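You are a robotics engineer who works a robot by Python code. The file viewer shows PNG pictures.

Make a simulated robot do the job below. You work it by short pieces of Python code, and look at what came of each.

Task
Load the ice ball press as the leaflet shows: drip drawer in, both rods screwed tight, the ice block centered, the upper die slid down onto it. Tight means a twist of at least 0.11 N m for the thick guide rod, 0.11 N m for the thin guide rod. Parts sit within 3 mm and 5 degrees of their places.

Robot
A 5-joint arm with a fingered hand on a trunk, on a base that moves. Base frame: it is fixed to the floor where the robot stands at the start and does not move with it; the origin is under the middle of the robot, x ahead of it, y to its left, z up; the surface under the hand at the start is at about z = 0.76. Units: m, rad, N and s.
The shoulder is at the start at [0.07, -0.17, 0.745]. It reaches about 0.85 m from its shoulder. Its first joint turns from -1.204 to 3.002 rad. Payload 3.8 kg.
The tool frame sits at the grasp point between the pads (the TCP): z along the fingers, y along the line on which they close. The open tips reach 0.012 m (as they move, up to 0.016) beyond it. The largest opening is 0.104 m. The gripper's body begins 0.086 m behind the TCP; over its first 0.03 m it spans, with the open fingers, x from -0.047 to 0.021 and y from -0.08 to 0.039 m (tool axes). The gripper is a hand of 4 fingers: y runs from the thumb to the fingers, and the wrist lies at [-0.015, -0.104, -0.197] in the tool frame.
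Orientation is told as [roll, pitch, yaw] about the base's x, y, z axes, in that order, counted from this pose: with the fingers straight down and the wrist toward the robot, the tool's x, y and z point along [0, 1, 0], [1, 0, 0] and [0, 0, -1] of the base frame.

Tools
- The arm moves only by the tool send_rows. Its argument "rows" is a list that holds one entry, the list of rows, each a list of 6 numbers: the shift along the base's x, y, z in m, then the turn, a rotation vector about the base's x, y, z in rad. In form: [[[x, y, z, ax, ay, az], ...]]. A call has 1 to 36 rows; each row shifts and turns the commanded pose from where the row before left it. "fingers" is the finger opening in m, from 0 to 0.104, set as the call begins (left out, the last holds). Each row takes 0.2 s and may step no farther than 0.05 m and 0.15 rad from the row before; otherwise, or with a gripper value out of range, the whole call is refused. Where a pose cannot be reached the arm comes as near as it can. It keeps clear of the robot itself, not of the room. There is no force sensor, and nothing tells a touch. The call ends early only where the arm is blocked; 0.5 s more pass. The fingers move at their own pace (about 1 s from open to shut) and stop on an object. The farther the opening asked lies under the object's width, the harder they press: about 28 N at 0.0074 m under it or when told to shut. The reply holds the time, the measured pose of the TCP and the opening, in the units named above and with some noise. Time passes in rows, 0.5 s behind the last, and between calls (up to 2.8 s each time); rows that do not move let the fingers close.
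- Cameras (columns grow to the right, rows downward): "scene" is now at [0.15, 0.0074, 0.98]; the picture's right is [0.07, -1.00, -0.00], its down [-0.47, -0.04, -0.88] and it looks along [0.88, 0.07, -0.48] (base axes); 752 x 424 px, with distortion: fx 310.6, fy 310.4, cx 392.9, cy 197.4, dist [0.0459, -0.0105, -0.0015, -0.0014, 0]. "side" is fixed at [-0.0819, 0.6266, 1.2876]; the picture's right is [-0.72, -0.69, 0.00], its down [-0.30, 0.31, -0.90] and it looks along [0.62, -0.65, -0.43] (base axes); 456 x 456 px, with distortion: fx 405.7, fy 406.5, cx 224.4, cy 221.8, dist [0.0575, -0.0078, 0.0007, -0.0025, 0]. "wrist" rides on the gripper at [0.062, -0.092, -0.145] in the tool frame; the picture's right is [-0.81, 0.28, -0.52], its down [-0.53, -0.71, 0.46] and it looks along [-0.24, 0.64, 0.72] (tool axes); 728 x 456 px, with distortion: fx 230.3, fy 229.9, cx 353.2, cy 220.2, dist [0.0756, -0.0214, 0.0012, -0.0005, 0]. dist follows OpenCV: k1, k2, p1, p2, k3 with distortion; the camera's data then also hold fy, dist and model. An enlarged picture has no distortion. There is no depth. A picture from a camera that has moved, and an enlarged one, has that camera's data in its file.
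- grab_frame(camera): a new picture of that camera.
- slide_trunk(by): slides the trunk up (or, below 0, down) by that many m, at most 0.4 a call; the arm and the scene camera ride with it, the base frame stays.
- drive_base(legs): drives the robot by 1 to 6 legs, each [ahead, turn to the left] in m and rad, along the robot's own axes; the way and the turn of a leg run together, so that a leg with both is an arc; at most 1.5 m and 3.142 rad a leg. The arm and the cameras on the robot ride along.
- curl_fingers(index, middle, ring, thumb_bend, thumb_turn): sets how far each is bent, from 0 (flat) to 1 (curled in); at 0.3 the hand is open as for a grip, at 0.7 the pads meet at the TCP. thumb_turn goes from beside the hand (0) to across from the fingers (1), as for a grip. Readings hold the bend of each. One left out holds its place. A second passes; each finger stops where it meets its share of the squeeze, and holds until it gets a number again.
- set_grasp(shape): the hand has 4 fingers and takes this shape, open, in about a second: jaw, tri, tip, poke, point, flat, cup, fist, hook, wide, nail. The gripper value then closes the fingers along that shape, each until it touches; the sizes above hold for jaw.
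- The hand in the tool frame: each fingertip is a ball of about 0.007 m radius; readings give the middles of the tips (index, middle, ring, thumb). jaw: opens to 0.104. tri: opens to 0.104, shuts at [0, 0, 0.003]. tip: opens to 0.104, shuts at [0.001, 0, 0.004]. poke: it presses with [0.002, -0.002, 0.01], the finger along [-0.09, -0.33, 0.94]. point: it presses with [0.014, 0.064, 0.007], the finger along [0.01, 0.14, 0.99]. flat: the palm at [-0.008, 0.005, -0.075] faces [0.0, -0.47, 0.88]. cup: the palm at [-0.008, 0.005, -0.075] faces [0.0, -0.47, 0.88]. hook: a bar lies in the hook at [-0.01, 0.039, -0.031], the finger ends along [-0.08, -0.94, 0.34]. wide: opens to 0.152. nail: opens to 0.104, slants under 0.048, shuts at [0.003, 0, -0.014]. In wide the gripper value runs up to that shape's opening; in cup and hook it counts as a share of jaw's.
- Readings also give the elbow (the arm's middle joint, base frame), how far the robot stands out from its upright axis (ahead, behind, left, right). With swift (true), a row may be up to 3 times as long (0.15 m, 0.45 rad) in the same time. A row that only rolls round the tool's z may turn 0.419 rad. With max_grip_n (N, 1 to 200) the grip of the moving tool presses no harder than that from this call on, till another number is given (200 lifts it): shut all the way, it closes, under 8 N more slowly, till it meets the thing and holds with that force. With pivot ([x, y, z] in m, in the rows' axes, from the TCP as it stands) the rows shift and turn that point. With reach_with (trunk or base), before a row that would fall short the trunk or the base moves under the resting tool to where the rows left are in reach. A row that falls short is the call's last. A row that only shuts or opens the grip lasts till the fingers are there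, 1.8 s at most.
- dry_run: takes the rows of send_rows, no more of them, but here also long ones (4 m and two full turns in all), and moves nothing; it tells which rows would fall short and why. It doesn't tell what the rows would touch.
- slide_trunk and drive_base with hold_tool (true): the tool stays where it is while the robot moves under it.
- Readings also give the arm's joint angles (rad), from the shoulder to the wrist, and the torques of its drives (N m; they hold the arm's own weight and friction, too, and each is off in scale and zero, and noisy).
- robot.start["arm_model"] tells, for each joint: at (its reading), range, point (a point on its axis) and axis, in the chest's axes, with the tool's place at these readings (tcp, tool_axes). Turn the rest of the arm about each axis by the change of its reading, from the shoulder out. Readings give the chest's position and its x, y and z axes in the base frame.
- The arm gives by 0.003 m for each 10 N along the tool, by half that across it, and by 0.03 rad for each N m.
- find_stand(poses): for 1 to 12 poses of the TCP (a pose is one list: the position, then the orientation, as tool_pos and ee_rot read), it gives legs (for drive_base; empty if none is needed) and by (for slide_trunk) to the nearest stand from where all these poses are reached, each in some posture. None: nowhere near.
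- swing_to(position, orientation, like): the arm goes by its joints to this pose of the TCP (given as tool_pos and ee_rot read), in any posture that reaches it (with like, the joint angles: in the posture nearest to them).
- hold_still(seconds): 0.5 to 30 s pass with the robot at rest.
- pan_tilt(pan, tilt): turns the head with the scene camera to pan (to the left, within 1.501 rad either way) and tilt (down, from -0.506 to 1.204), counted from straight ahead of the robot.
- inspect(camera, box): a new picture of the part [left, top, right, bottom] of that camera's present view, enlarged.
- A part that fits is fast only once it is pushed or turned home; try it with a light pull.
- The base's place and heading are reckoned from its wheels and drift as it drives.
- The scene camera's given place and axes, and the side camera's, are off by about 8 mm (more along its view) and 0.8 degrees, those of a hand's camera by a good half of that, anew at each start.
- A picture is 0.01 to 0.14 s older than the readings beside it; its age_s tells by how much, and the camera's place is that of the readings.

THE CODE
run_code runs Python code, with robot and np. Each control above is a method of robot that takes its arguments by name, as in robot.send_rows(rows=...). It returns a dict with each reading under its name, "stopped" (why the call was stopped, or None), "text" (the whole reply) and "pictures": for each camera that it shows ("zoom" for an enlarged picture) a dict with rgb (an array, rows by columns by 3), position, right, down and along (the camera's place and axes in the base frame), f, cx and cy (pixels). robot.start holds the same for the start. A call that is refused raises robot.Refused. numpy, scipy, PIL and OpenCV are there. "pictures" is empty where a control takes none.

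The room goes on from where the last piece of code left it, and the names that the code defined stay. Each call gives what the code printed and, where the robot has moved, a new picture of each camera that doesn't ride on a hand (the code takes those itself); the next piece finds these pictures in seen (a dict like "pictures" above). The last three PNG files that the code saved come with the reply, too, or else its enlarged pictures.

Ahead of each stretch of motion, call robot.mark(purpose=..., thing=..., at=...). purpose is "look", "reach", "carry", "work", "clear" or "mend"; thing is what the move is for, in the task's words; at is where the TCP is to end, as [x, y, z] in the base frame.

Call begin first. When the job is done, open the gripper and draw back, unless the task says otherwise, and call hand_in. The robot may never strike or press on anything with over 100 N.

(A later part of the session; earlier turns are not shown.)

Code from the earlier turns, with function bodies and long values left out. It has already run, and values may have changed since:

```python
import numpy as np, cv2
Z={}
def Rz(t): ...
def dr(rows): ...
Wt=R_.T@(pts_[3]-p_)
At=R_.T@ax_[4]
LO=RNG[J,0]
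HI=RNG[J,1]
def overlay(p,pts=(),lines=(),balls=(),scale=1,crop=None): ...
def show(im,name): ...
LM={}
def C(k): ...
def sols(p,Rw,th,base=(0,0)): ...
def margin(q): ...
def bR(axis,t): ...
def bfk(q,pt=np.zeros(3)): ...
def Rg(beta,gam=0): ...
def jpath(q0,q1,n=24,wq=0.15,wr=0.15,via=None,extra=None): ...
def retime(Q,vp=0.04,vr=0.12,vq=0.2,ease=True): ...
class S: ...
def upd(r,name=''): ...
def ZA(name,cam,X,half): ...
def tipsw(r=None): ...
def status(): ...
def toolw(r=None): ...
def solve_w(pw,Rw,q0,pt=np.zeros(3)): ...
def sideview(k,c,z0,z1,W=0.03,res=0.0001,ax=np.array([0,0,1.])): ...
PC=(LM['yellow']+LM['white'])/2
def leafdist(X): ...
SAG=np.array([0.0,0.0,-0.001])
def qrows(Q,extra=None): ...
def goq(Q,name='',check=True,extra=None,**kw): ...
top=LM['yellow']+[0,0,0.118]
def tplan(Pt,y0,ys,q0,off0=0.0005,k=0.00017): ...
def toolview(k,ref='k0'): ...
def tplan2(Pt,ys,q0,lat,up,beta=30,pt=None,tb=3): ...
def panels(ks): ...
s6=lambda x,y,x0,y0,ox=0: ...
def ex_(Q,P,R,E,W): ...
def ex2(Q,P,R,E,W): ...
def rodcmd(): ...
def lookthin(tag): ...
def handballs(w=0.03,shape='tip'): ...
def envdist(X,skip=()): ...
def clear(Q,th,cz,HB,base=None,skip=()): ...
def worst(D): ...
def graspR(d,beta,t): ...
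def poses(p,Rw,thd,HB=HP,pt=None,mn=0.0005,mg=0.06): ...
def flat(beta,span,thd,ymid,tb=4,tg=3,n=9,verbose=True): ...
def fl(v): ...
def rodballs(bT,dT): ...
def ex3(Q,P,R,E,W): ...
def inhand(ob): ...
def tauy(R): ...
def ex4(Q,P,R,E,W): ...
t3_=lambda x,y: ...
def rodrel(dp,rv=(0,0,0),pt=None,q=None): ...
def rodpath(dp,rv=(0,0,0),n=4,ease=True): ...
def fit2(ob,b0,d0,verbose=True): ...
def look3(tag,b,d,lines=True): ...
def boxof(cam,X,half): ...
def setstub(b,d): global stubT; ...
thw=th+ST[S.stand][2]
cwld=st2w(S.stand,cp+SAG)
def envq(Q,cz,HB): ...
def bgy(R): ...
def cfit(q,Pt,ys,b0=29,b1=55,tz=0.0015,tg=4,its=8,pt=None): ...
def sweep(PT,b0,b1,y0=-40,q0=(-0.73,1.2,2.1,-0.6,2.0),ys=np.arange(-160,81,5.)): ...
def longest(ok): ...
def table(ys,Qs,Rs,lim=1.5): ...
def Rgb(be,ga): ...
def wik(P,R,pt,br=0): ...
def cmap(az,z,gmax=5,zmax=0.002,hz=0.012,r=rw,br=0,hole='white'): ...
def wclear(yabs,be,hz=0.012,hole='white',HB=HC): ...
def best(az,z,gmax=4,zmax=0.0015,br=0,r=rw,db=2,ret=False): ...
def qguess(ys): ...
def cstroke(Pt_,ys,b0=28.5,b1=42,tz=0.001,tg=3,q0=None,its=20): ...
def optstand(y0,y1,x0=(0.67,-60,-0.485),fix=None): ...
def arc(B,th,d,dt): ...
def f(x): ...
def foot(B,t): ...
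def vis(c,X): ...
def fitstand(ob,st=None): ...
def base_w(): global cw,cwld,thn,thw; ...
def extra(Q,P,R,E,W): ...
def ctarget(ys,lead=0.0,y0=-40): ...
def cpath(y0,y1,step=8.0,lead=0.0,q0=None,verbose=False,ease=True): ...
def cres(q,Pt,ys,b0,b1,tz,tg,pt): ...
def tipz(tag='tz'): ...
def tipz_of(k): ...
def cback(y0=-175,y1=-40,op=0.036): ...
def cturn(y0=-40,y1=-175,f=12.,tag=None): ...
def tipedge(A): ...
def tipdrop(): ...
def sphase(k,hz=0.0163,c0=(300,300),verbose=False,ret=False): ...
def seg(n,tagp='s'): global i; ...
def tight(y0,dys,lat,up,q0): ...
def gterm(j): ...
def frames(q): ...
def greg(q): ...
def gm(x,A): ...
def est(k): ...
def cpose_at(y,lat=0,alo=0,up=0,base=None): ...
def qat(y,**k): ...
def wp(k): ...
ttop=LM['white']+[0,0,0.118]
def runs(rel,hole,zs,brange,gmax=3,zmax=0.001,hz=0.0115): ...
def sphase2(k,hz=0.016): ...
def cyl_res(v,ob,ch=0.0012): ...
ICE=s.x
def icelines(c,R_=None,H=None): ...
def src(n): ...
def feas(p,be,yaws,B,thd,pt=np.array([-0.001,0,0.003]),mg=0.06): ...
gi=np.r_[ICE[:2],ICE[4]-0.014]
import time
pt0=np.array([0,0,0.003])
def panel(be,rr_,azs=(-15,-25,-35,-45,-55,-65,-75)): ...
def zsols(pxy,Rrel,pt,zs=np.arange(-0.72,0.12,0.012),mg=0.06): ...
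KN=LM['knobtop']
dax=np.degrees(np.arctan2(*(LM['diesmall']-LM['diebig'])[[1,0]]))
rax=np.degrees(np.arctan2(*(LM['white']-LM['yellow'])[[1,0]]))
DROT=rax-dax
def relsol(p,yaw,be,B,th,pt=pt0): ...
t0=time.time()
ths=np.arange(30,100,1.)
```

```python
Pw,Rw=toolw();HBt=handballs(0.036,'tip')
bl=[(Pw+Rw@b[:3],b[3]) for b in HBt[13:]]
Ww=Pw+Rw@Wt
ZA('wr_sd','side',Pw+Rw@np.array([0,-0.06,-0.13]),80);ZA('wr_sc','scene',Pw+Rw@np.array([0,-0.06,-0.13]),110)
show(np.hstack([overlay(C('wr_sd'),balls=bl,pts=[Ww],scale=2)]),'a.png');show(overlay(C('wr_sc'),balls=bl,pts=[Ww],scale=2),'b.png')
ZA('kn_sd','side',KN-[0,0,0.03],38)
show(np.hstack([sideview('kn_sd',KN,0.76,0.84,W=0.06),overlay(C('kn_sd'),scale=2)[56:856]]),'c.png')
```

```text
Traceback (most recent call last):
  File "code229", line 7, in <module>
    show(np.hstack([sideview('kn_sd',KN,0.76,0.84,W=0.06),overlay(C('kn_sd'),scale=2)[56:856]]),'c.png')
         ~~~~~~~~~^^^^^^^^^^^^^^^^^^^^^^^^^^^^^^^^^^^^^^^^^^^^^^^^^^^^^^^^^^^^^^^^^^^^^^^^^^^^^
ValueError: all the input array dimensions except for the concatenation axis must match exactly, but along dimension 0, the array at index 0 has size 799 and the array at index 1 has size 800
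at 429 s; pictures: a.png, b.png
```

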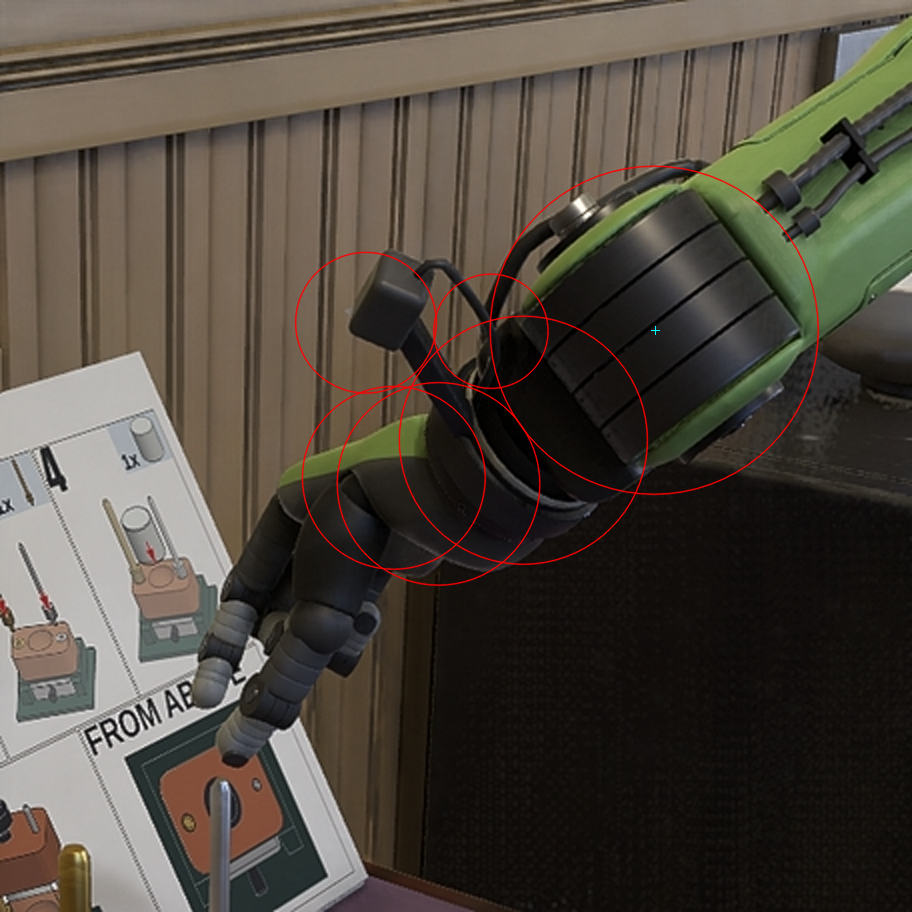

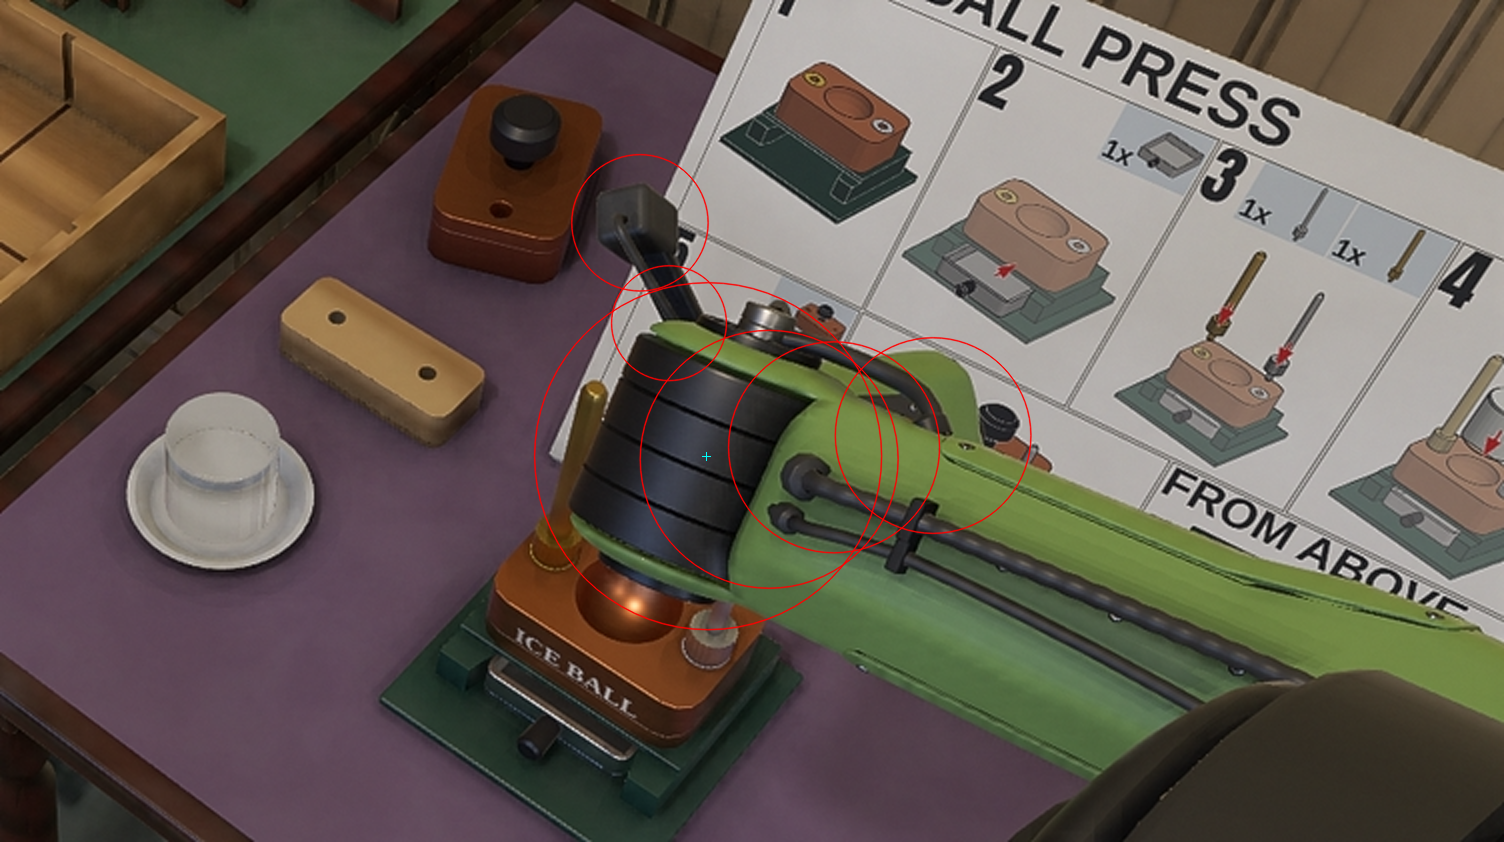

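```python
def hs(*ims):
    H=max(i.shape[0] for i in ims);return np.hstack([np.pad(i,((0,H-i.shape[0]),(0,4),(0,0))) for i in ims])
def gam(im,g=0.6): return (255*(im/255.)**g).astype(np.uint8)
show(hs(gam(sideview('kn_sd',KN,0.76,0.85,W=0.07)),gam(overlay(C('kn_sd'),scale=2))),'c.png')
print([k for k in Z if 'die' in k or 'kn' in k])
```

```text
['sdie', 'wdie', 'die_sc0', 'die_sd0', 'kn_sd']
at 429 s; pictures: c.png
```

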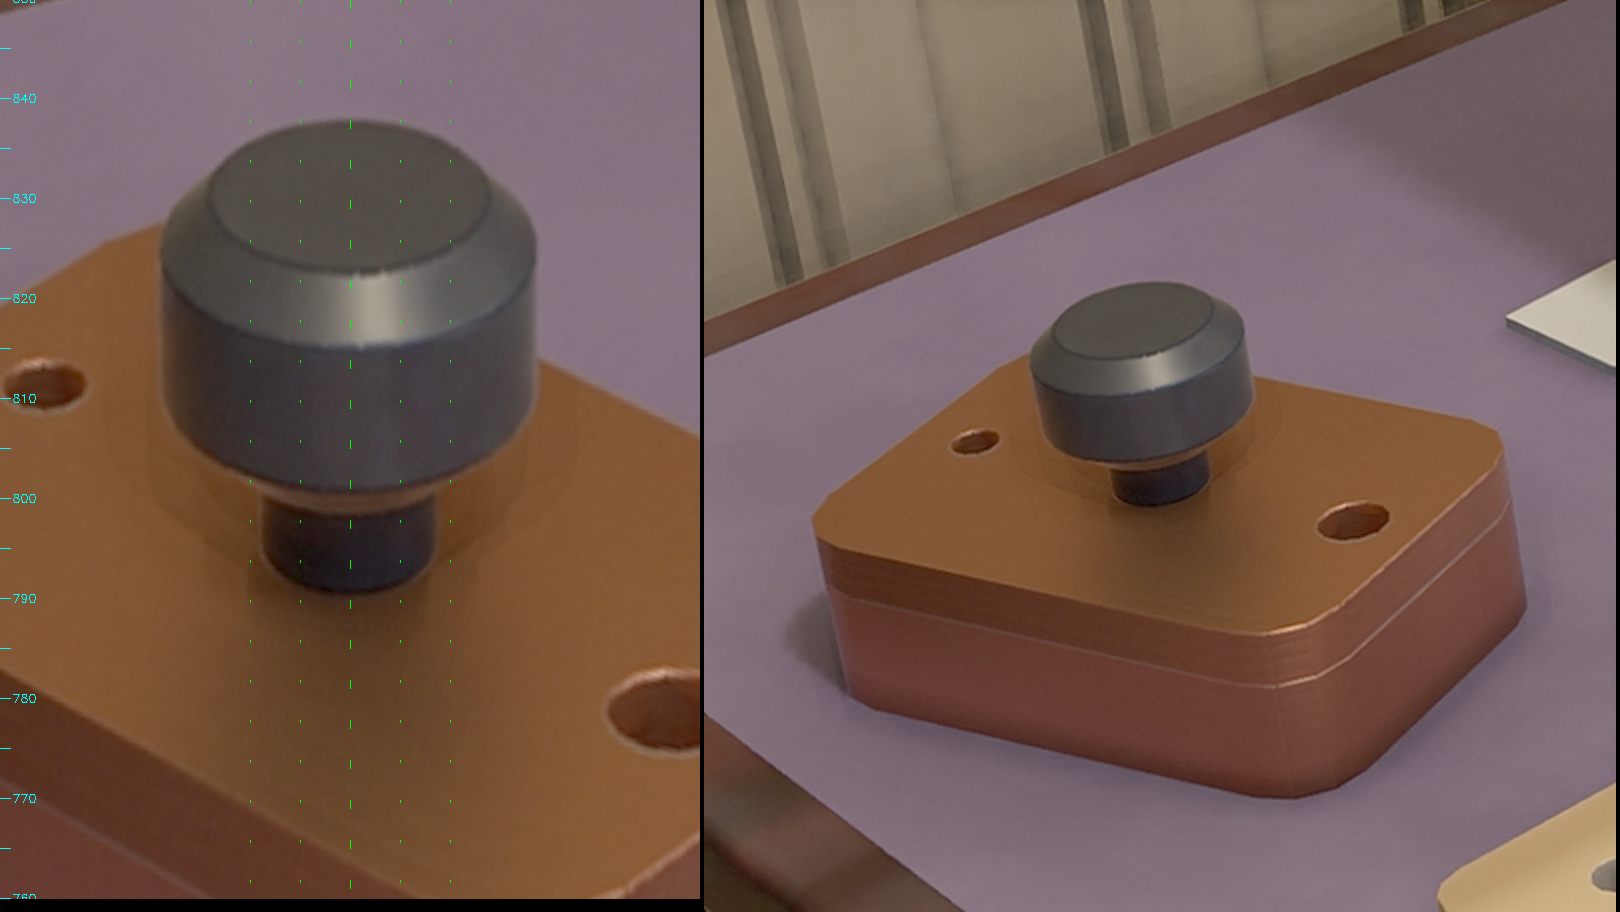

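```python
def trib(w):
    """finer ball model of the tri hand; w = distance between the tip middles along y"""
    a=w/2*1000;B=[]
    def seg(p,q,n):
        for t in np.linspace(0,1,n):B.append(tuple(np.array(p)*(1-t)+np.array(q)*t))
    for x in(9,-9.4):
        seg((x,a,4,7.3),(x,a+8*(1-(a-22)/60),-11,8.3),4);seg((x,a+8*(1-(a-22)/60),-11,8.3),(x,a/2+25,-36,9.5),4);seg((x,a/2+25,-36,9.5),(x*0.8-1,38,-72,12),4)
    seg((0,-a,3,7.8),(0,-a-6*(1-(a-22)/60),-14,9.5),4);seg((0,-a-6*(1-(a-22)/60),-14,9.5),(0,-a/2-25,-45,12),4);seg((0,-a/2-25,-45,12),(0,-45,-78,17),3)
    B+=[(-26,22,-40,9),(-26,-2,-40,9),(-25,-7,-55,8),(-30,35,-75,14),(-12,10,-108,30),(-12,-30,-115,34),(-15,-65,-145,42),(-15,-104,-197,52),(66,-98,-152,22),(30,-100,-170,18)]
    return np.array(B)/1000
def rodd(X):
    out=[]
    for t,r in((top,0.006),(ttop,0.004)):
        d=np.linalg.norm(X[...,:2]-t[:2],axis=-1)-r;h=X[...,2]-t[2]+0.002
        out.append(np.hypot(np.maximum(d,0),np.maximum(h,0)))
    return np.minimum(*out)
def handat(p,yaw,be,HB,gam_=0):
    R=Rz(np.radians(yaw))@Rg(be,gam_);return p+(HB[:,:3]-pt0)@R.T
for be in(0,-6,-12,-18):
    HB=trib(0.075);print('beta',be,'leaf',[(y,round(float((leafdist(handat(np.r_[KN[:2],0.8175],y,be,HB))-HB[:,3]).min()*1000))) for y in range(35,76,5)])
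    for w in(0.0505,0.060):
        HB=trib(w);print('    rods w',w,[(y,round(float((rodd(handat(np.r_[PC[:2],0.936],y+DROT,be,HB))-HB[:,3]).min()*1000),1)) for y in range(35,76,5)])
```

```text
beta 0 leaf [(35, 28), (40, 23), (45, 18), (50, 10), (55, 2), (60, -6), (65, -14), (70, -22), (75, -30)]
    rods w 0.0505 [(35, -0.4), (40, -1.2), (45, -1.1), (50, -0.2), (55, 1.5), (60, 3.6), (65, 6.0), (70, 8.6), (75, 11.2)]
    rods w 0.06 [(35, -4.2), (40, -4.8), (45, -4.1), (50, -2.3), (55, 0.3), (60, 3.1), (65, 6.1), (70, 8.9), (75, 11.8)]
beta -6 leaf [(35, 43), (40, 37), (45, 32), (50, 27), (55, 21), (60, 13), (65, 5), (70, -3), (75, -11)]
    rods w 0.0505 [(35, -0.2), (40, -0.6), (45, -0.3), (50, 0.9), (55, 2.6), (60, 4.8), (65, 7.0), (70, 9.3), (75, 11.5)]
    rods w 0.06 [(35, -3.6), (40, -3.8), (45, -2.9), (50, -1.1), (55, 1.2), (60, 3.8), (65, 6.5), (70, 9.0), (75, 11.7)]
beta -12 leaf [(35, 57), (40, 52), (45, 46), (50, 40), (55, 35), (60, 29), (65, 23), (70, 15), (75, 6)]
    rods w 0.0505 [(35, -0.3), (40, 0.0), (45, 0.7), (50, 2.0), (55, 3.7), (60, 5.5), (65, 7.6), (70, 9.5), (75, 11.6)]
    rods w 0.06 [(35, -3.2), (40, -3.1), (45, -2.3), (50, -0.6), (55, 1.7), (60, 4.1), (65, 6.5), (70, 9.1), (75, 11.8)]
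beta -18 leaf [(35, 72), (40, 66), (45, 59), (50, 53), (55, 47), (60, 41), (65, 35), (70, 29), (75, 23)]
    rods w 0.0505 [(35, -0.8), (40, -0.1), (45, 1.2), (50, 2.7), (55, 4.2), (60, 6.1), (65, 7.8), (70, 9.7), (75, 11.7)]
    rods w 0.06 [(35, -3.8), (40, -2.9), (45, -1.9), (50, -0.0), (55, 2.1), (60, 4.2), (65, 6.7), (70, 9.2), (75, 11.9)]
at 429 s; pictures: none, as the robot has not moved
```

```python
t0=time.time();BD,YD=-8,60.
ths=np.arange(15,100,1.);res=[]
for x in np.arange(-0.16,0.001,0.02):
  for y in np.arange(0.04,0.41,0.04):
    B=np.array([x,y]);rd=np.linalg.norm(KN[:2]-B)
    if rd>0.82:continue
    Bn=np.tile(B,(len(ths),1))
    i,cz,q=relsol(np.r_[PC[:2],1.005],np.full(len(ths),YD+DROT),BD,Bn,np.radians(ths))
    hv=[(int(ths[a]),round(float(c),3),round(float(margin(qq)),2)) for a,c,qq in sorted(zip(i,cz,q),key=lambda t:t[0]) if 1.2<c<1.478 and margin(qq)>0.1]
    if not hv:continue
    i,cz,q=relsol(np.r_[KN[:2],0.8175],np.full(len(ths),YD),BD,Bn,np.radians(ths))
    pk={int(ths[a]):(round(float(c),2),round(float(margin(qq)),2)) for a,c,qq in sorted(zip(i,cz,q),key=lambda t:t[1])}
    print(B,'rd %.2f rp %.2f'%(rd,np.linalg.norm(PC[:2]-B)),'hover',hv[0],hv[-1],'pick at last',pk.get(hv[-1][0]),'at+30',pk.get(hv[-1][0]+30))
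print(time.time()-t0)
```

```text
[-0.12  0.16] rd 0.81 rp 0.59 hover (41, 1.465, 0.13) (41, 1.465, 0.13) pick at last None at+30 (1.18, 0.16)
[-0.12  0.2 ] rd 0.81 rp 0.60 hover (36, 1.447, 0.14) (37, 1.467, 0.19) pick at last None at+30 (1.18, 0.18)
[-0.12  0.24] rd 0.80 rp 0.61 hover (31, 1.43, 0.14) (33, 1.469, 0.25) pick at last None at+30 (1.17, 0.2)
[-0.12  0.28] rd 0.80 rp 0.63 hover (26, 1.41, 0.15) (29, 1.47, 0.32) pick at last None at+30 (1.16, 0.21)
[-0.12  0.32] rd 0.80 rp 0.64 hover (21, 1.386, 0.15) (25, 1.47, 0.38) pick at last None at+30 (1.14, 0.22)
[-0.12  0.36] rd 0.81 rp 0.66 hover (16, 1.351, 0.13) (21, 1.469, 0.44) pick at last None at+30 (1.12, 0.23)
[-0.12  0.4 ] rd 0.81 rp 0.68 hover (15, 1.426, 0.4) (17, 1.464, 0.5) pick at last None at+30 (1.09, 0.25)
[-0.1   0.16] rd 0.79 rp 0.57 hover (41, 1.465, 0.1) (41, 1.465, 0.1) pick at last None at+30 (1.21, 0.16)
[-0.1  0.2] rd 0.79 rp 0.58 hover (36, 1.451, 0.12) (37, 1.47, 0.17) pick at last None at+30 (0.72, 0.07)
[-0.1   0.24] rd 0.78 rp 0.59 hover (31, 1.438, 0.14) (33, 1.474, 0.24) pick at last None at+30 (1.19, 0.2)
[-0.1   0.28] rd 0.78 rp 0.61 hover (26, 1.424, 0.16) (28, 1.462, 0.27) pick at last None at+30 (1.18, 0.22)
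[-0.1   0.32] rd 0.78 rp 0.62 hover (20, 1.382, 0.11) (24, 1.465, 0.34) pick at last None at+30 (1.16, 0.23)
[-0.1   0.36] rd 0.79 rp 0.64 hover (15, 1.355, 0.11) (20, 1.467, 0.41) pick at last None at+30 (1.14, 0.24)
[-0.1  0.4] rd 0.79 rp 0.66 hover (15, 1.449, 0.43) (16, 1.466, 0.48) pick at last None at+30 (1.12, 0.25)
[-0.08  0.2 ] rd 0.77 rp 0.56 hover (37, 1.47, 0.14) (37, 1.47, 0.14) pick at last None at+30 None
[-0.08  0.24] rd 0.76 rp 0.57 hover (31, 1.443, 0.12) (33, 1.477, 0.22) pick at last None at+30 (1.21, 0.2)
[-0.08  0.28] rd 0.76 rp 0.59 hover (25, 1.414, 0.1) (28, 1.468, 0.26) pick at last None at+30 (1.2, 0.21)
[-0.08  0.32] rd 0.76 rp 0.61 hover (20, 1.402, 0.14) (24, 1.474, 0.34) pick at last None at+30 (1.19, 0.23)
[-0.08  0.36] rd 0.77 rp 0.62 hover (15, 1.385, 0.16) (19, 1.464, 0.38) pick at last None at+30 (1.17, 0.24)
[-0.08  0.4 ] rd 0.77 rp 0.65 hover (15, 1.466, 0.46) (15, 1.466, 0.46) pick at last None at+30 (1.14, 0.25)
[-0.06  0.2 ] rd 0.75 rp 0.54 hover (37, 1.468, 0.11) (37, 1.468, 0.11) pick at last None at+30 (1.24, 0.19)
[-0.06  0.24] rd 0.74 rp 0.56 hover (31, 1.446, 0.11) (33, 1.477, 0.2) pick at last None at+30 None
[-0.06  0.28] rd 0.74 rp 0.57 hover (25, 1.423, 0.1) (28, 1.472, 0.25) pick at last None at+30 None
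[-0.06  0.32] rd 0.74 rp 0.59 hover (20, 1.416, 0.15) (23, 1.466, 0.3) pick at last None at+30 (1.2, 0.23)
[-0.06  0.36] rd 0.75 rp 0.61 hover (15, 1.406, 0.2) (19, 1.474, 0.39) pick at last None at+30 (1.19, 0.24)
[-0.04  0.2 ] rd 0.73 rp 0.52 hover (38, 1.478, 0.13) (38, 1.478, 0.13) pick at last (1.0, 0.07) at+30 None
[-0.04  0.24] rd 0.72 rp 0.54 hover (32, 1.461, 0.13) (33, 1.475, 0.18) pick at last None at+30 None
[-0.04  0.28] rd 0.72 rp 0.55 hover (25, 1.428, 0.1) (28, 1.474, 0.24) pick at last None at+30 None
[-0.04  0.32] rd 0.72 rp 0.57 hover (19, 1.408, 0.11) (23, 1.472, 0.3) pick at last None at+30 None
[-0.04  0.36] rd 0.73 rp 0.59 hover (15, 1.422, 0.22) (18, 1.468, 0.36) pick at last None at+30 (1.2, 0.24)
[-0.02  0.24] rd 0.70 rp 0.52 hover (32, 1.458, 0.11) (33, 1.471, 0.15) pick at last None at+30 None
[-0.02  0.28] rd 0.70 rp 0.53 hover (26, 1.446, 0.14) (28, 1.473, 0.22) pick at last None at+30 None
[-0.02  0.32] rd 0.70 rp 0.55 hover (19, 1.417, 0.12) (23, 1.475, 0.29) pick at last None at+30 None
[-0.02  0.36] rd 0.71 rp 0.57 hover (15, 1.434, 0.24) (18, 1.475, 0.36) pick at last None at+30 (1.22, 0.22)
[-0.    0.24] rd 0.68 rp 0.50 hover (33, 1.466, 0.12) (34, 1.478, 0.16) pick at last (1.02, 0.09) at+30 None
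[-0.    0.28] rd 0.68 rp 0.52 hover (26, 1.446, 0.12) (28, 1.471, 0.2) pick at last None at+30 None
[-0.    0.32] rd 0.68 rp 0.54 hover (19, 1.423, 0.12) (23, 1.475, 0.29) pick at last None at+30 None
[-0.    0.36] rd 0.69 rp 0.56 hover (15, 1.442, 0.25) (17, 1.468, 0.33) pick at last None at+30 None
2.7221007347106934
at 429 s; pictures: none, as the robot has not moved
```

```python
def allsol(p,yaw,be,B,thd,pt=pt0,gam_=0,mg=0.03):
    Rw=Rz(np.radians(yaw))@Rg(be,gam_)
    return [(round(float(cz),3),q.round(2)) for q,cz in sols(np.array(p)-Rw@pt-SAG,Rw,np.radians(thd),B) if margin(q)>mg and 0.7<cz<1.6]
for B,thd in(((-0.055,0.06),75),((-0.055,0.06),85),((-0.055,0.06),95),((-0.055,0.06),105),((-0.08,0.24),62),((-0.08,0.24),75),((-0.08,0.24),90)):
    print('pick',B,thd,allsol(np.r_[KN[:2],0.8175],YD,BD,B,thd))
for B,thd in(((-0.148,-0.288),84),((-0.148,-0.288),85),((-0.08,0.24),32),((-0.2,0),56),((-0.2,-0.3),83)):
    print('hover',B,thd,allsol(np.r_[PC[:2],1.005],YD+DROT,BD,B,thd))
print('ice')
for B,thd in(((-0.148,-0.288),84.8),((-0.148,-0.288),75)):
    for y in(20,25,30,35,40):print(' pick',thd,y,allsol(gi,y,0,B,thd))
```

```text
pick (-0.055, 0.06) 75 [(1.216, array([-1.02,  1.78,  1.25,  0.04,  1.92]))]
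pick (-0.055, 0.06) 85 [(1.264, array([-0.98,  1.5 ,  1.12,  0.09,  1.78]))]
pick (-0.055, 0.06) 95 [(1.308, array([-0.91,  1.24,  0.89,  0.2 ,  1.65]))]
pick (-0.055, 0.06) 105 [(1.337, array([-0.81,  1.04,  0.54,  0.41,  1.57]))]
pick (-0.08, 0.24) 62 [(1.209, array([-0.94,  1.7 ,  1.19,  0.25,  1.65]))]
pick (-0.08, 0.24) 75 [(1.277, array([-0.9 ,  1.36,  0.95,  0.35,  1.49]))]
pick (-0.08, 0.24) 90 [(1.32, array([-0.8 ,  1.06,  0.48,  0.62,  1.38]))]
hover (-0.148, -0.288) 84 [(1.465, array([ 0.52,  0.67,  0.87, -1.86,  1.85]))]
hover (-0.148, -0.288) 85 [(1.488, array([ 0.53,  0.66,  0.77, -1.77,  1.87]))]
hover (-0.08, 0.24) 32 [(1.462, array([-0.09,  0.66,  1.86, -1.83,  1.46]))]
hover (-0.2, 0) 56 [(1.434, array([ 0.28,  0.67,  1.41, -1.93,  1.57]))]
hover (-0.2, -0.3) 83 []
ice
 pick 84.8 20 []
 pick 84.8 25 [(1.197, array([ 0.57,  0.56,  1.16, -1.34,  0.83])), (0.954, array([ 0.96,  0.64,  1.36, -1.87,  0.6 ]))]
 pick 84.8 30 [(1.266, array([ 0.54,  0.52,  0.97, -1.09,  0.78])), (0.894, array([ 1.11,  0.64,  1.33, -1.92,  0.45]))]
 pick 84.8 35 [(1.324, array([ 0.58,  0.48,  0.71, -0.82,  0.7 ])), (0.849, array([ 1.23,  0.63,  1.27, -1.95,  0.33]))]
 pick 84.8 40 [(1.363, array([ 0.77,  0.45,  0.21, -0.47,  0.55])), (0.812, array([ 1.35,  0.62,  1.2 , -1.96,  0.21]))]
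 pick 75 20 []
 pick 75 25 []
 pick 75 30 []
 pick 75 35 []
 pick 75 40 [(1.222, array([ 0.69,  0.36,  0.99, -1.12,  0.46])), (0.929, array([ 1.11,  0.41,  1.26, -1.78,  0.3 ]))]
at 429 s; pictures: none, as the robot has not moved
```

```python
base_w();B0=cwld[:2].copy();TH0=np.degrees(thw);print(At)
GD=0.0135
gi=np.r_[ICE[:2],ICE[4]-GD];HI_=ICE[4]-ICE[3];gp=np.r_[PC[:2],0.8265+HI_-GD];ptI=np.array([0,-0.0005,0.0035])
for be in(-5,-8,-10,-12):
    print('beta',be)
    print('  pick',[(y,s_) for y in range(36,60,3) for s_ in allsol(gi,y,be,B0,TH0,ptI,mg=0.1) if s_[0]>1.2])
    for cz in(1.46,1.475):
        o=[]
        for y in np.arange(-70,45,5.):
            s_=[s for s in sols(gp-Rz(np.radians(y))@Rg(be)@ptI-SAG,Rz(np.radians(y))@Rg(be),thw,B0) if s[0][3]<-0.2 and s[0][0]>-0.5]
            for q,c in s_:
                z=gp[2]+cz-c
                if 0.855<z<1.03:
                    HB=trib(0.071);p=np.r_[gp[:2],z];HB2=trib(0.080)
                    o.append('%d:%.3f(m%.2f,c%.0f/%.0f)'%(y,z,margin(q),(rodd(handat(p,y,be,HB))-HB[:,3]).min()*1e3,(rodd(handat(p,y,be,HB2))-HB2[:,3]).min()*1e3))
        print('  cz',cz,' '.join(o))
```

```text
[-0.     0.602  0.799]
beta -5
  pick [(36, (1.241, array([ 0.56,  0.53,  1.04, -1.17,  0.64]))), (39, (1.28, array([ 0.56,  0.5 ,  0.91, -1.02,  0.6 ]))), (42, (1.316, array([ 0.59,  0.48,  0.74, -0.85,  0.55]))), (45, (1.347, array([ 0.66,  0.46,  0.5 , -0.66,  0.47])))]
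  cz 1.46 -70:0.979(m0.24,c29/29) -65:0.973(m0.25,c23/23) -60:0.969(m0.26,c19/20) -55:0.966(m0.27,c17/18) -50:0.963(m0.28,c16/17) -45:0.960(m0.30,c16/17) -40:0.956(m0.33,c16/17) -35:0.952(m0.37,c16/18) -30:0.947(m0.41,c18/20) -25:0.940(m0.46,c21/23) -20:0.933(m0.52,c24/26) -15:0.926(m0.58,c23/23) -10:0.917(m0.65,c18/18) -5:0.908(m0.73,c11/11) 0:0.898(m0.81,c7/7) 5:0.887(m0.89,c7/7) 10:0.875(m0.99,c7/7) 15:0.861(m0.95,c7/7)
  cz 1.475 -70:0.994(m0.24,c44/44) -65:0.988(m0.25,c38/38) -60:0.984(m0.26,c34/34) -55:0.981(m0.27,c32/32) -50:0.978(m0.28,c30/30) -45:0.975(m0.30,c28/29) -40:0.971(m0.33,c27/28) -35:0.967(m0.37,c25/27) -30:0.962(m0.41,c24/26) -25:0.955(m0.46,c23/26) -20:0.948(m0.52,c24/27) -15:0.941(m0.58,c27/30) -10:0.932(m0.65,c30/30) -5:0.923(m0.73,c22/22) 0:0.913(m0.81,c13/13) 5:0.902(m0.89,c7/7) 10:0.890(m0.99,c7/7) 15:0.876(m0.95,c7/7) 20:0.859(m0.87,c8/8)
beta -8
  pick [(39, (1.211, array([ 0.57,  0.54,  1.12, -1.26,  0.55]))), (42, (1.255, array([ 0.56,  0.52,  1.  , -1.1 ,  0.52]))), (45, (1.294, array([ 0.57,  0.49,  0.85, -0.95,  0.48]))), (48, (1.329, array([ 0.61,  0.47,  0.66, -0.77,  0.42]))), (51, (1.357, array([ 0.71,  0.45,  0.37, -0.55,  0.34])))]
  cz 1.46 -70:0.997(m0.20,c47/47) -65:0.990(m0.20,c40/40) -60:0.985(m0.21,c36/36) -55:0.982(m0.21,c33/34) -50:0.979(m0.23,c31/32) -45:0.976(m0.25,c30/31) -40:0.973(m0.27,c28/29) -35:0.968(m0.31,c26/28) -30:0.963(m0.35,c25/27) -25:0.957(m0.39,c24/26) -20:0.950(m0.45,c25/27) -15:0.942(m0.51,c27/30) -10:0.933(m0.57,c30/33) -5:0.924(m0.64,c25/25) 0:0.915(m0.72,c17/17) 5:0.904(m0.80,c11/11) 10:0.892(m0.89,c9/9) 15:0.880(m0.98,c9/9) 20:0.865(m0.98,c10/10)
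  cz 1.475 -70:1.012(m0.20,c62/62) -65:1.005(m0.20,c55/55) -60:1.000(m0.21,c51/51) -55:0.997(m0.21,c48/48) -50:0.994(m0.23,c46/46) -45:0.991(m0.25,c44/44) -40:0.988(m0.27,c42/42) -35:0.983(m0.31,c39/40) -30:0.978(m0.35,c36/37) -25:0.972(m0.39,c33/35) -20:0.965(m0.45,c31/33) -15:0.957(m0.51,c30/32) -10:0.948(m0.57,c30/33) -5:0.939(m0.64,c33/36) 0:0.930(m0.72,c29/29) 5:0.919(m0.80,c20/20) 10:0.907(m0.89,c12/12) 15:0.895(m0.98,c9/9) 20:0.880(m0.98,c10/10) 25:0.863(m0.90,c11/11)
beta -10
  pick [(42, (1.205, array([ 0.58,  0.54,  1.14, -1.27,  0.49]))), (45, (1.25, array([ 0.56,  0.52,  1.02, -1.11,  0.46]))), (48, (1.29, array([ 0.56,  0.49,  0.87, -0.95,  0.42]))), (51, (1.326, array([ 0.6 ,  0.47,  0.68, -0.78,  0.36]))), (54, (1.356, array([ 0.7 ,  0.45,  0.39, -0.56,  0.28])))]
  cz 1.46 -70:1.011(m0.15,c61/61) -65:1.004(m0.16,c55/55) -60:0.999(m0.16,c51/51) -55:0.996(m0.17,c48/48) -50:0.993(m0.18,c45/46) -45:0.990(m0.20,c43/44) -40:0.987(m0.22,c41/42) -35:0.982(m0.25,c38/39) -30:0.977(m0.29,c35/37) -25:0.970(m0.34,c32/34) -20:0.963(m0.39,c30/32) -15:0.955(m0.45,c29/32) -10:0.946(m0.51,c30/33) -5:0.937(m0.58,c33/36) 0:0.927(m0.65,c28/28) 5:0.917(m0.73,c20/20) 10:0.906(m0.82,c13/13) 15:0.893(m0.91,c11/11) 20:0.880(m1.01,c11/11) 25:0.864(m0.98,c12/12)
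  cz 1.475 -70:1.026(m0.15,c76/76) -65:1.019(m0.16,c70/70) -60:1.014(m0.16,c65/65) -55:1.011(m0.17,c62/63) -50:1.008(m0.18,c60/60) -45:1.005(m0.20,c58/58) -40:1.002(m0.22,c55/56) -35:0.997(m0.25,c52/53) -30:0.992(m0.29,c48/49) -25:0.985(m0.34,c44/46) -20:0.978(m0.39,c40/42) -15:0.970(m0.45,c37/39) -10:0.961(m0.51,c34/37) -5:0.952(m0.58,c34/37) 0:0.942(m0.65,c35/39) 5:0.932(m0.73,c32/32) 10:0.921(m0.82,c23/23) 15:0.908(m0.91,c15/15) 20:0.895(m1.01,c11/11) 25:0.879(m0.98,c12/12) 30:0.861(m0.89,c8/8)
beta -12
  pick [(48, (1.245, array([ 0.55,  0.52,  1.04, -1.12,  0.4 ]))), (51, (1.285, array([ 0.55,  0.49,  0.9 , -0.96,  0.36]))), (54, (1.323, array([ 0.59,  0.47,  0.71, -0.78,  0.31]))), (57, (1.355, array([ 0.68,  0.45,  0.42, -0.56,  0.23])))]
  cz 1.46 -70:1.029(m0.10,c78/78) -65:1.022(m0.10,c72/72) -60:1.017(m0.11,c68/68) -55:1.014(m0.11,c66/66) -50:1.011(m0.12,c63/64) -45:1.008(m0.14,c61/61) -40:1.004(m0.16,c58/59) -35:0.999(m0.19,c54/55) -30:0.993(m0.23,c50/51) -25:0.986(m0.28,c46/47) -20:0.979(m0.33,c41/43) -15:0.970(m0.39,c37/39) -10:0.961(m0.45,c35/37) -5:0.951(m0.52,c34/37) 0:0.941(m0.59,c35/39) 5:0.931(m0.67,c33/33) 10:0.920(m0.75,c24/24) 15:0.908(m0.84,c16/16) 20:0.895(m0.93,c13/13) 25:0.881(m1.03,c12/12) 30:0.864(m0.99,c7/7)
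  cz 1.475 -55:1.029(m0.11,c80/80) -50:1.026(m0.12,c78/78) -45:1.023(m0.14,c76/76) -40:1.019(m0.16,c73/73) -35:1.014(m0.19,c69/69) -30:1.008(m0.23,c64/65) -25:1.001(m0.28,c59/60) -20:0.994(m0.33,c53/55) -15:0.985(m0.39,c48/50) -10:0.976(m0.45,c43/46) -5:0.966(m0.52,c40/42) 0:0.956(m0.59,c38/41) 5:0.946(m0.67,c34/38) 10:0.935(m0.75,c32/35) 15:0.923(m0.84,c26/26) 20:0.910(m0.93,c17/17) 25:0.896(m1.03,c13/13) 30:0.879(m0.99,c8/8) 35:0.859(m0.89,c3/3)
at 429 s; pictures: none, as the robot has not moved
```

```python
BI,YI=-8,47.
RI=Rz(np.radians(YI))@Rg(BI)
qA,czA=solve_w(gi,RI,np.array([0.6,0.48,0.72,-0.83,0.44]),ptI);print(qA,czA,S.cz-czA)
def wpose(Q,cz=None,B=None,th=None):
    P,R,_,E,W=bfk(np.atleast_2d(Q));c=np.r_[cwld[:2] if B is None else B,(S.cz if cz is None else cz)+SAG[2]];Rb=Rz(thw if th is None else th)
    return P@Rb.T+c,Rb@R,E@Rb.T+c,W@Rb.T+c
def hclear(Q,HB,cz=None,B=None,th=None,skip=()):
    Pw,Rw,Ew,Ww=wpose(Q,cz,B,th)
    X=np.concatenate([Pw[:,None]+np.einsum('nij,kj->nki',Rw,HB[:,:3]),np.stack([Ww+(Ew-Ww)*f for f in(0.25,0.5,0.75,1)],1)],1);r=np.r_[HB[:,3],0.045,0.05,0.055,0.06]
    D=envdist(X,tuple(skip)+('thick',));D['rods']=rodd(X);return {k:(v-r).min(1) for k,v in D.items()}
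def rep(Q,HB,cz=None,B=None,th=None,skip=(),pt=None,up=None):
    Pw,Rw,_,_=wpose(Q,cz,B,th);D=hclear(Q,HB,cz,B,th,skip);b,g,y=bgy(Rw);pt=np.zeros(3) if pt is None else pt
    for i in range(len(Q)):
        k=min(D,key=lambda k:D[k][i]);tl='' if up is None else 'tilt %.1f'%np.degrees(np.arccos(np.clip((Rw[i]@up)[2],-1,1)))
        print(i,(Pw[i]+Rw[i]@pt).round(4),'b %.1f g %.1f yaw %.1f'%tuple(np.degrees([b[i],g[i],y[i]])),Q[i].round(2),k,round(float(D[k][i])*1000),tl)
HBo=trib(0.11)
def ex(Q,P,R,E,W):
    D=hclear(Q,HBo);return 3*np.maximum(0,0.022-D['rods'])[2:]
Q=jpath(S.q,qA,16,extra=ex);Q1=retime(Q,vp=0.04,vr=0.12,vq=0.2);rep(Q1,HBo)
print(dr(qrows(Q1)[0]))
print({k:round(float(v[0])*1e3) for k,v in hclear(qA,trib(0.098),czA).items()})
```

```text
[ 0.589  0.477  0.731 -0.831  0.444] 1.3173605275223301 0.13010192790463093
0 [0.463 0.001 0.974] b 31.7 g -0.1 yaw -37.2 [-0.31  0.86  1.65 -1.4   2.57] rods 49 
1 [0.463 0.011 0.972] b 30.0 g -0.5 yaw -34.4 [-0.28  0.84  1.63 -1.38  2.49] rods 45 
2 [0.461 0.031 0.968] b 26.9 g -1.3 yaw -28.6 [-0.22  0.82  1.58 -1.34  2.33] rods 37 
3 [0.459 0.05  0.964] b 23.8 g -1.9 yaw -22.8 [-0.16  0.79  1.53 -1.3   2.17] rods 39 
4 [0.456 0.07  0.96 ] b 20.8 g -2.4 yaw -16.8 [-0.09  0.77  1.48 -1.26  2.01] rods 41 
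5 [0.453 0.089 0.957] b 17.8 g -2.7 yaw -10.8 [-0.03  0.74  1.43 -1.22  1.86] rods 39 
6 [0.45  0.108 0.953] b 14.9 g -3.0 yaw -4.7 [ 0.03  0.71  1.37 -1.18  1.7 ] rods 34 
7 [0.447 0.127 0.95 ] b 12.1 g -3.1 yaw 1.3 [ 0.1   0.68  1.31 -1.14  1.55] rods 33 
8 [0.443 0.145 0.947] b 9.3 g -3.1 yaw 7.4 [ 0.16  0.65  1.24 -1.1   1.39] rods 37 
9 [0.439 0.163 0.944] b 6.5 g -2.9 yaw 13.5 [ 0.23  0.62  1.17 -1.06  1.24] rods 47 
10 [0.434 0.181 0.942] b 3.8 g -2.7 yaw 19.7 [ 0.3   0.59  1.1  -1.02  1.09] rods 63 
11 [0.429 0.198 0.94 ] b 1.1 g -2.3 yaw 25.8 [ 0.36  0.57  1.02 -0.98  0.94] rods 80 
12 [0.424 0.215 0.939] b -1.6 g -1.8 yaw 31.9 [ 0.43  0.54  0.94 -0.94  0.8 ] rods 98 
13 [0.418 0.231 0.938] b -4.2 g -1.2 yaw 37.9 [ 0.49  0.51  0.86 -0.9   0.65] ice 94 
14 [0.412 0.246 0.937] b -6.7 g -0.4 yaw 44.0 [ 0.56  0.49  0.77 -0.85  0.51] ice 93 
15 [0.409 0.254 0.937] b -8.0 g 0.0 yaw 47.0 [ 0.59  0.48  0.73 -0.83  0.44] ice 94 
every row is in reach
{'table': 33, 'leaf': 163, 'plate': 100, 'roof': 108, 'die': 117, 'ice': 3, 'stand': 53, 'rods': 108}
at 429 s; pictures: scene, side
```

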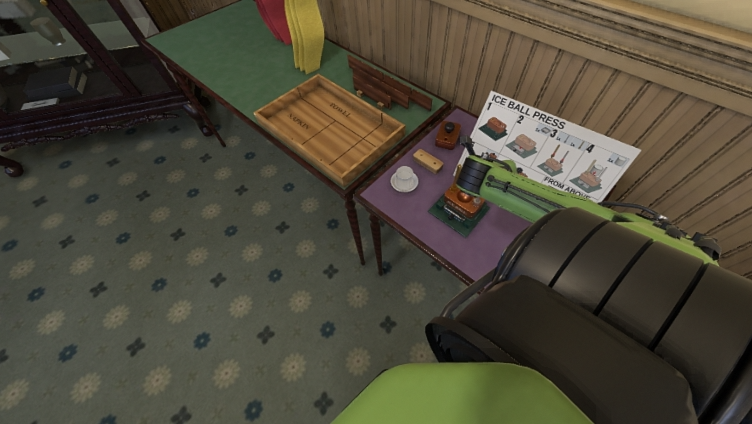

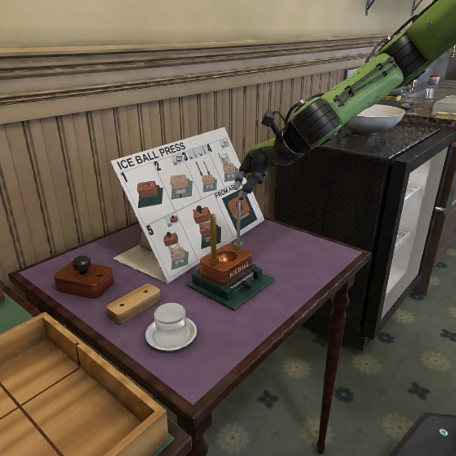

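```python
robot.mark(purpose='reach',thing='ice block',at=[round(float(v),3) for v in gi+[0,0,0.0035]])
upd(robot.set_grasp(shape='tri'),'tri');status()
goq(Q1,'over ice',fingers=0.084)
print(S.r['fingertips'],S.r['bend'])
def look3(tag,X,lines=(),hs_=(63,50,90),idx=(0,1,3)):
    T_=tipsw();bl=[(T_[i],0.007) for i in idx]
    ZA(tag+'_sc','scene',X,hs_[0]);ZA(tag+'_sd','side',X,hs_[1]);ZA(tag+'_w','wrist',X,hs_[2])
    for s,n in(('_sc','a.png'),('_sd','b.png'),('_w','c.png')):show(overlay(C(tag+s),scale=2,balls=bl,lines=lines),n)
look3('i0',np.r_[ICE[:2],0.87],icelines(np.r_[ICE[:2],ICE[3]]),(95,60,130))
```

```text
t 429.8 tcp [0.456 0.01  0.976] rpy [ 32.   -0.2 -36. ] open 0.0994 | cz 1.4475 (1.4433) th 85.97 | meas-cmd [-1.2  3.6  0.5] [ 0.16 -0.29  0.05] dq [ 0.003  0.003  0.008 -0.008 -0.001] tau [ 2.06 11.44  1.86 -0.13  0.08]
t 433.3 tcp [0.398 0.26  0.938] rpy [-8.1  0.2 48.4] open 0.0849 | cz 1.4475 (1.4433) th 85.97 | meas-cmd [-0.1  1.6  0.1] [-0.22  0.01  0.24] dq [ 0.013 -0.001 -0.007 -0.009 -0.011] tau [12.52  7.53  4.19  0.47  0.1 ]
[[0.0088, 0.0486, 0.0039], [-0.0088, 0.0493, 0.0041], [-0.0251, -0.0074, -0.0557], [0.0005, -0.0509, 0.0027]] [0.37, 0.38, 0.95, 0.38, 0.98]
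at 433 s; pictures: scene, side, a.png, b.png, c.png
```

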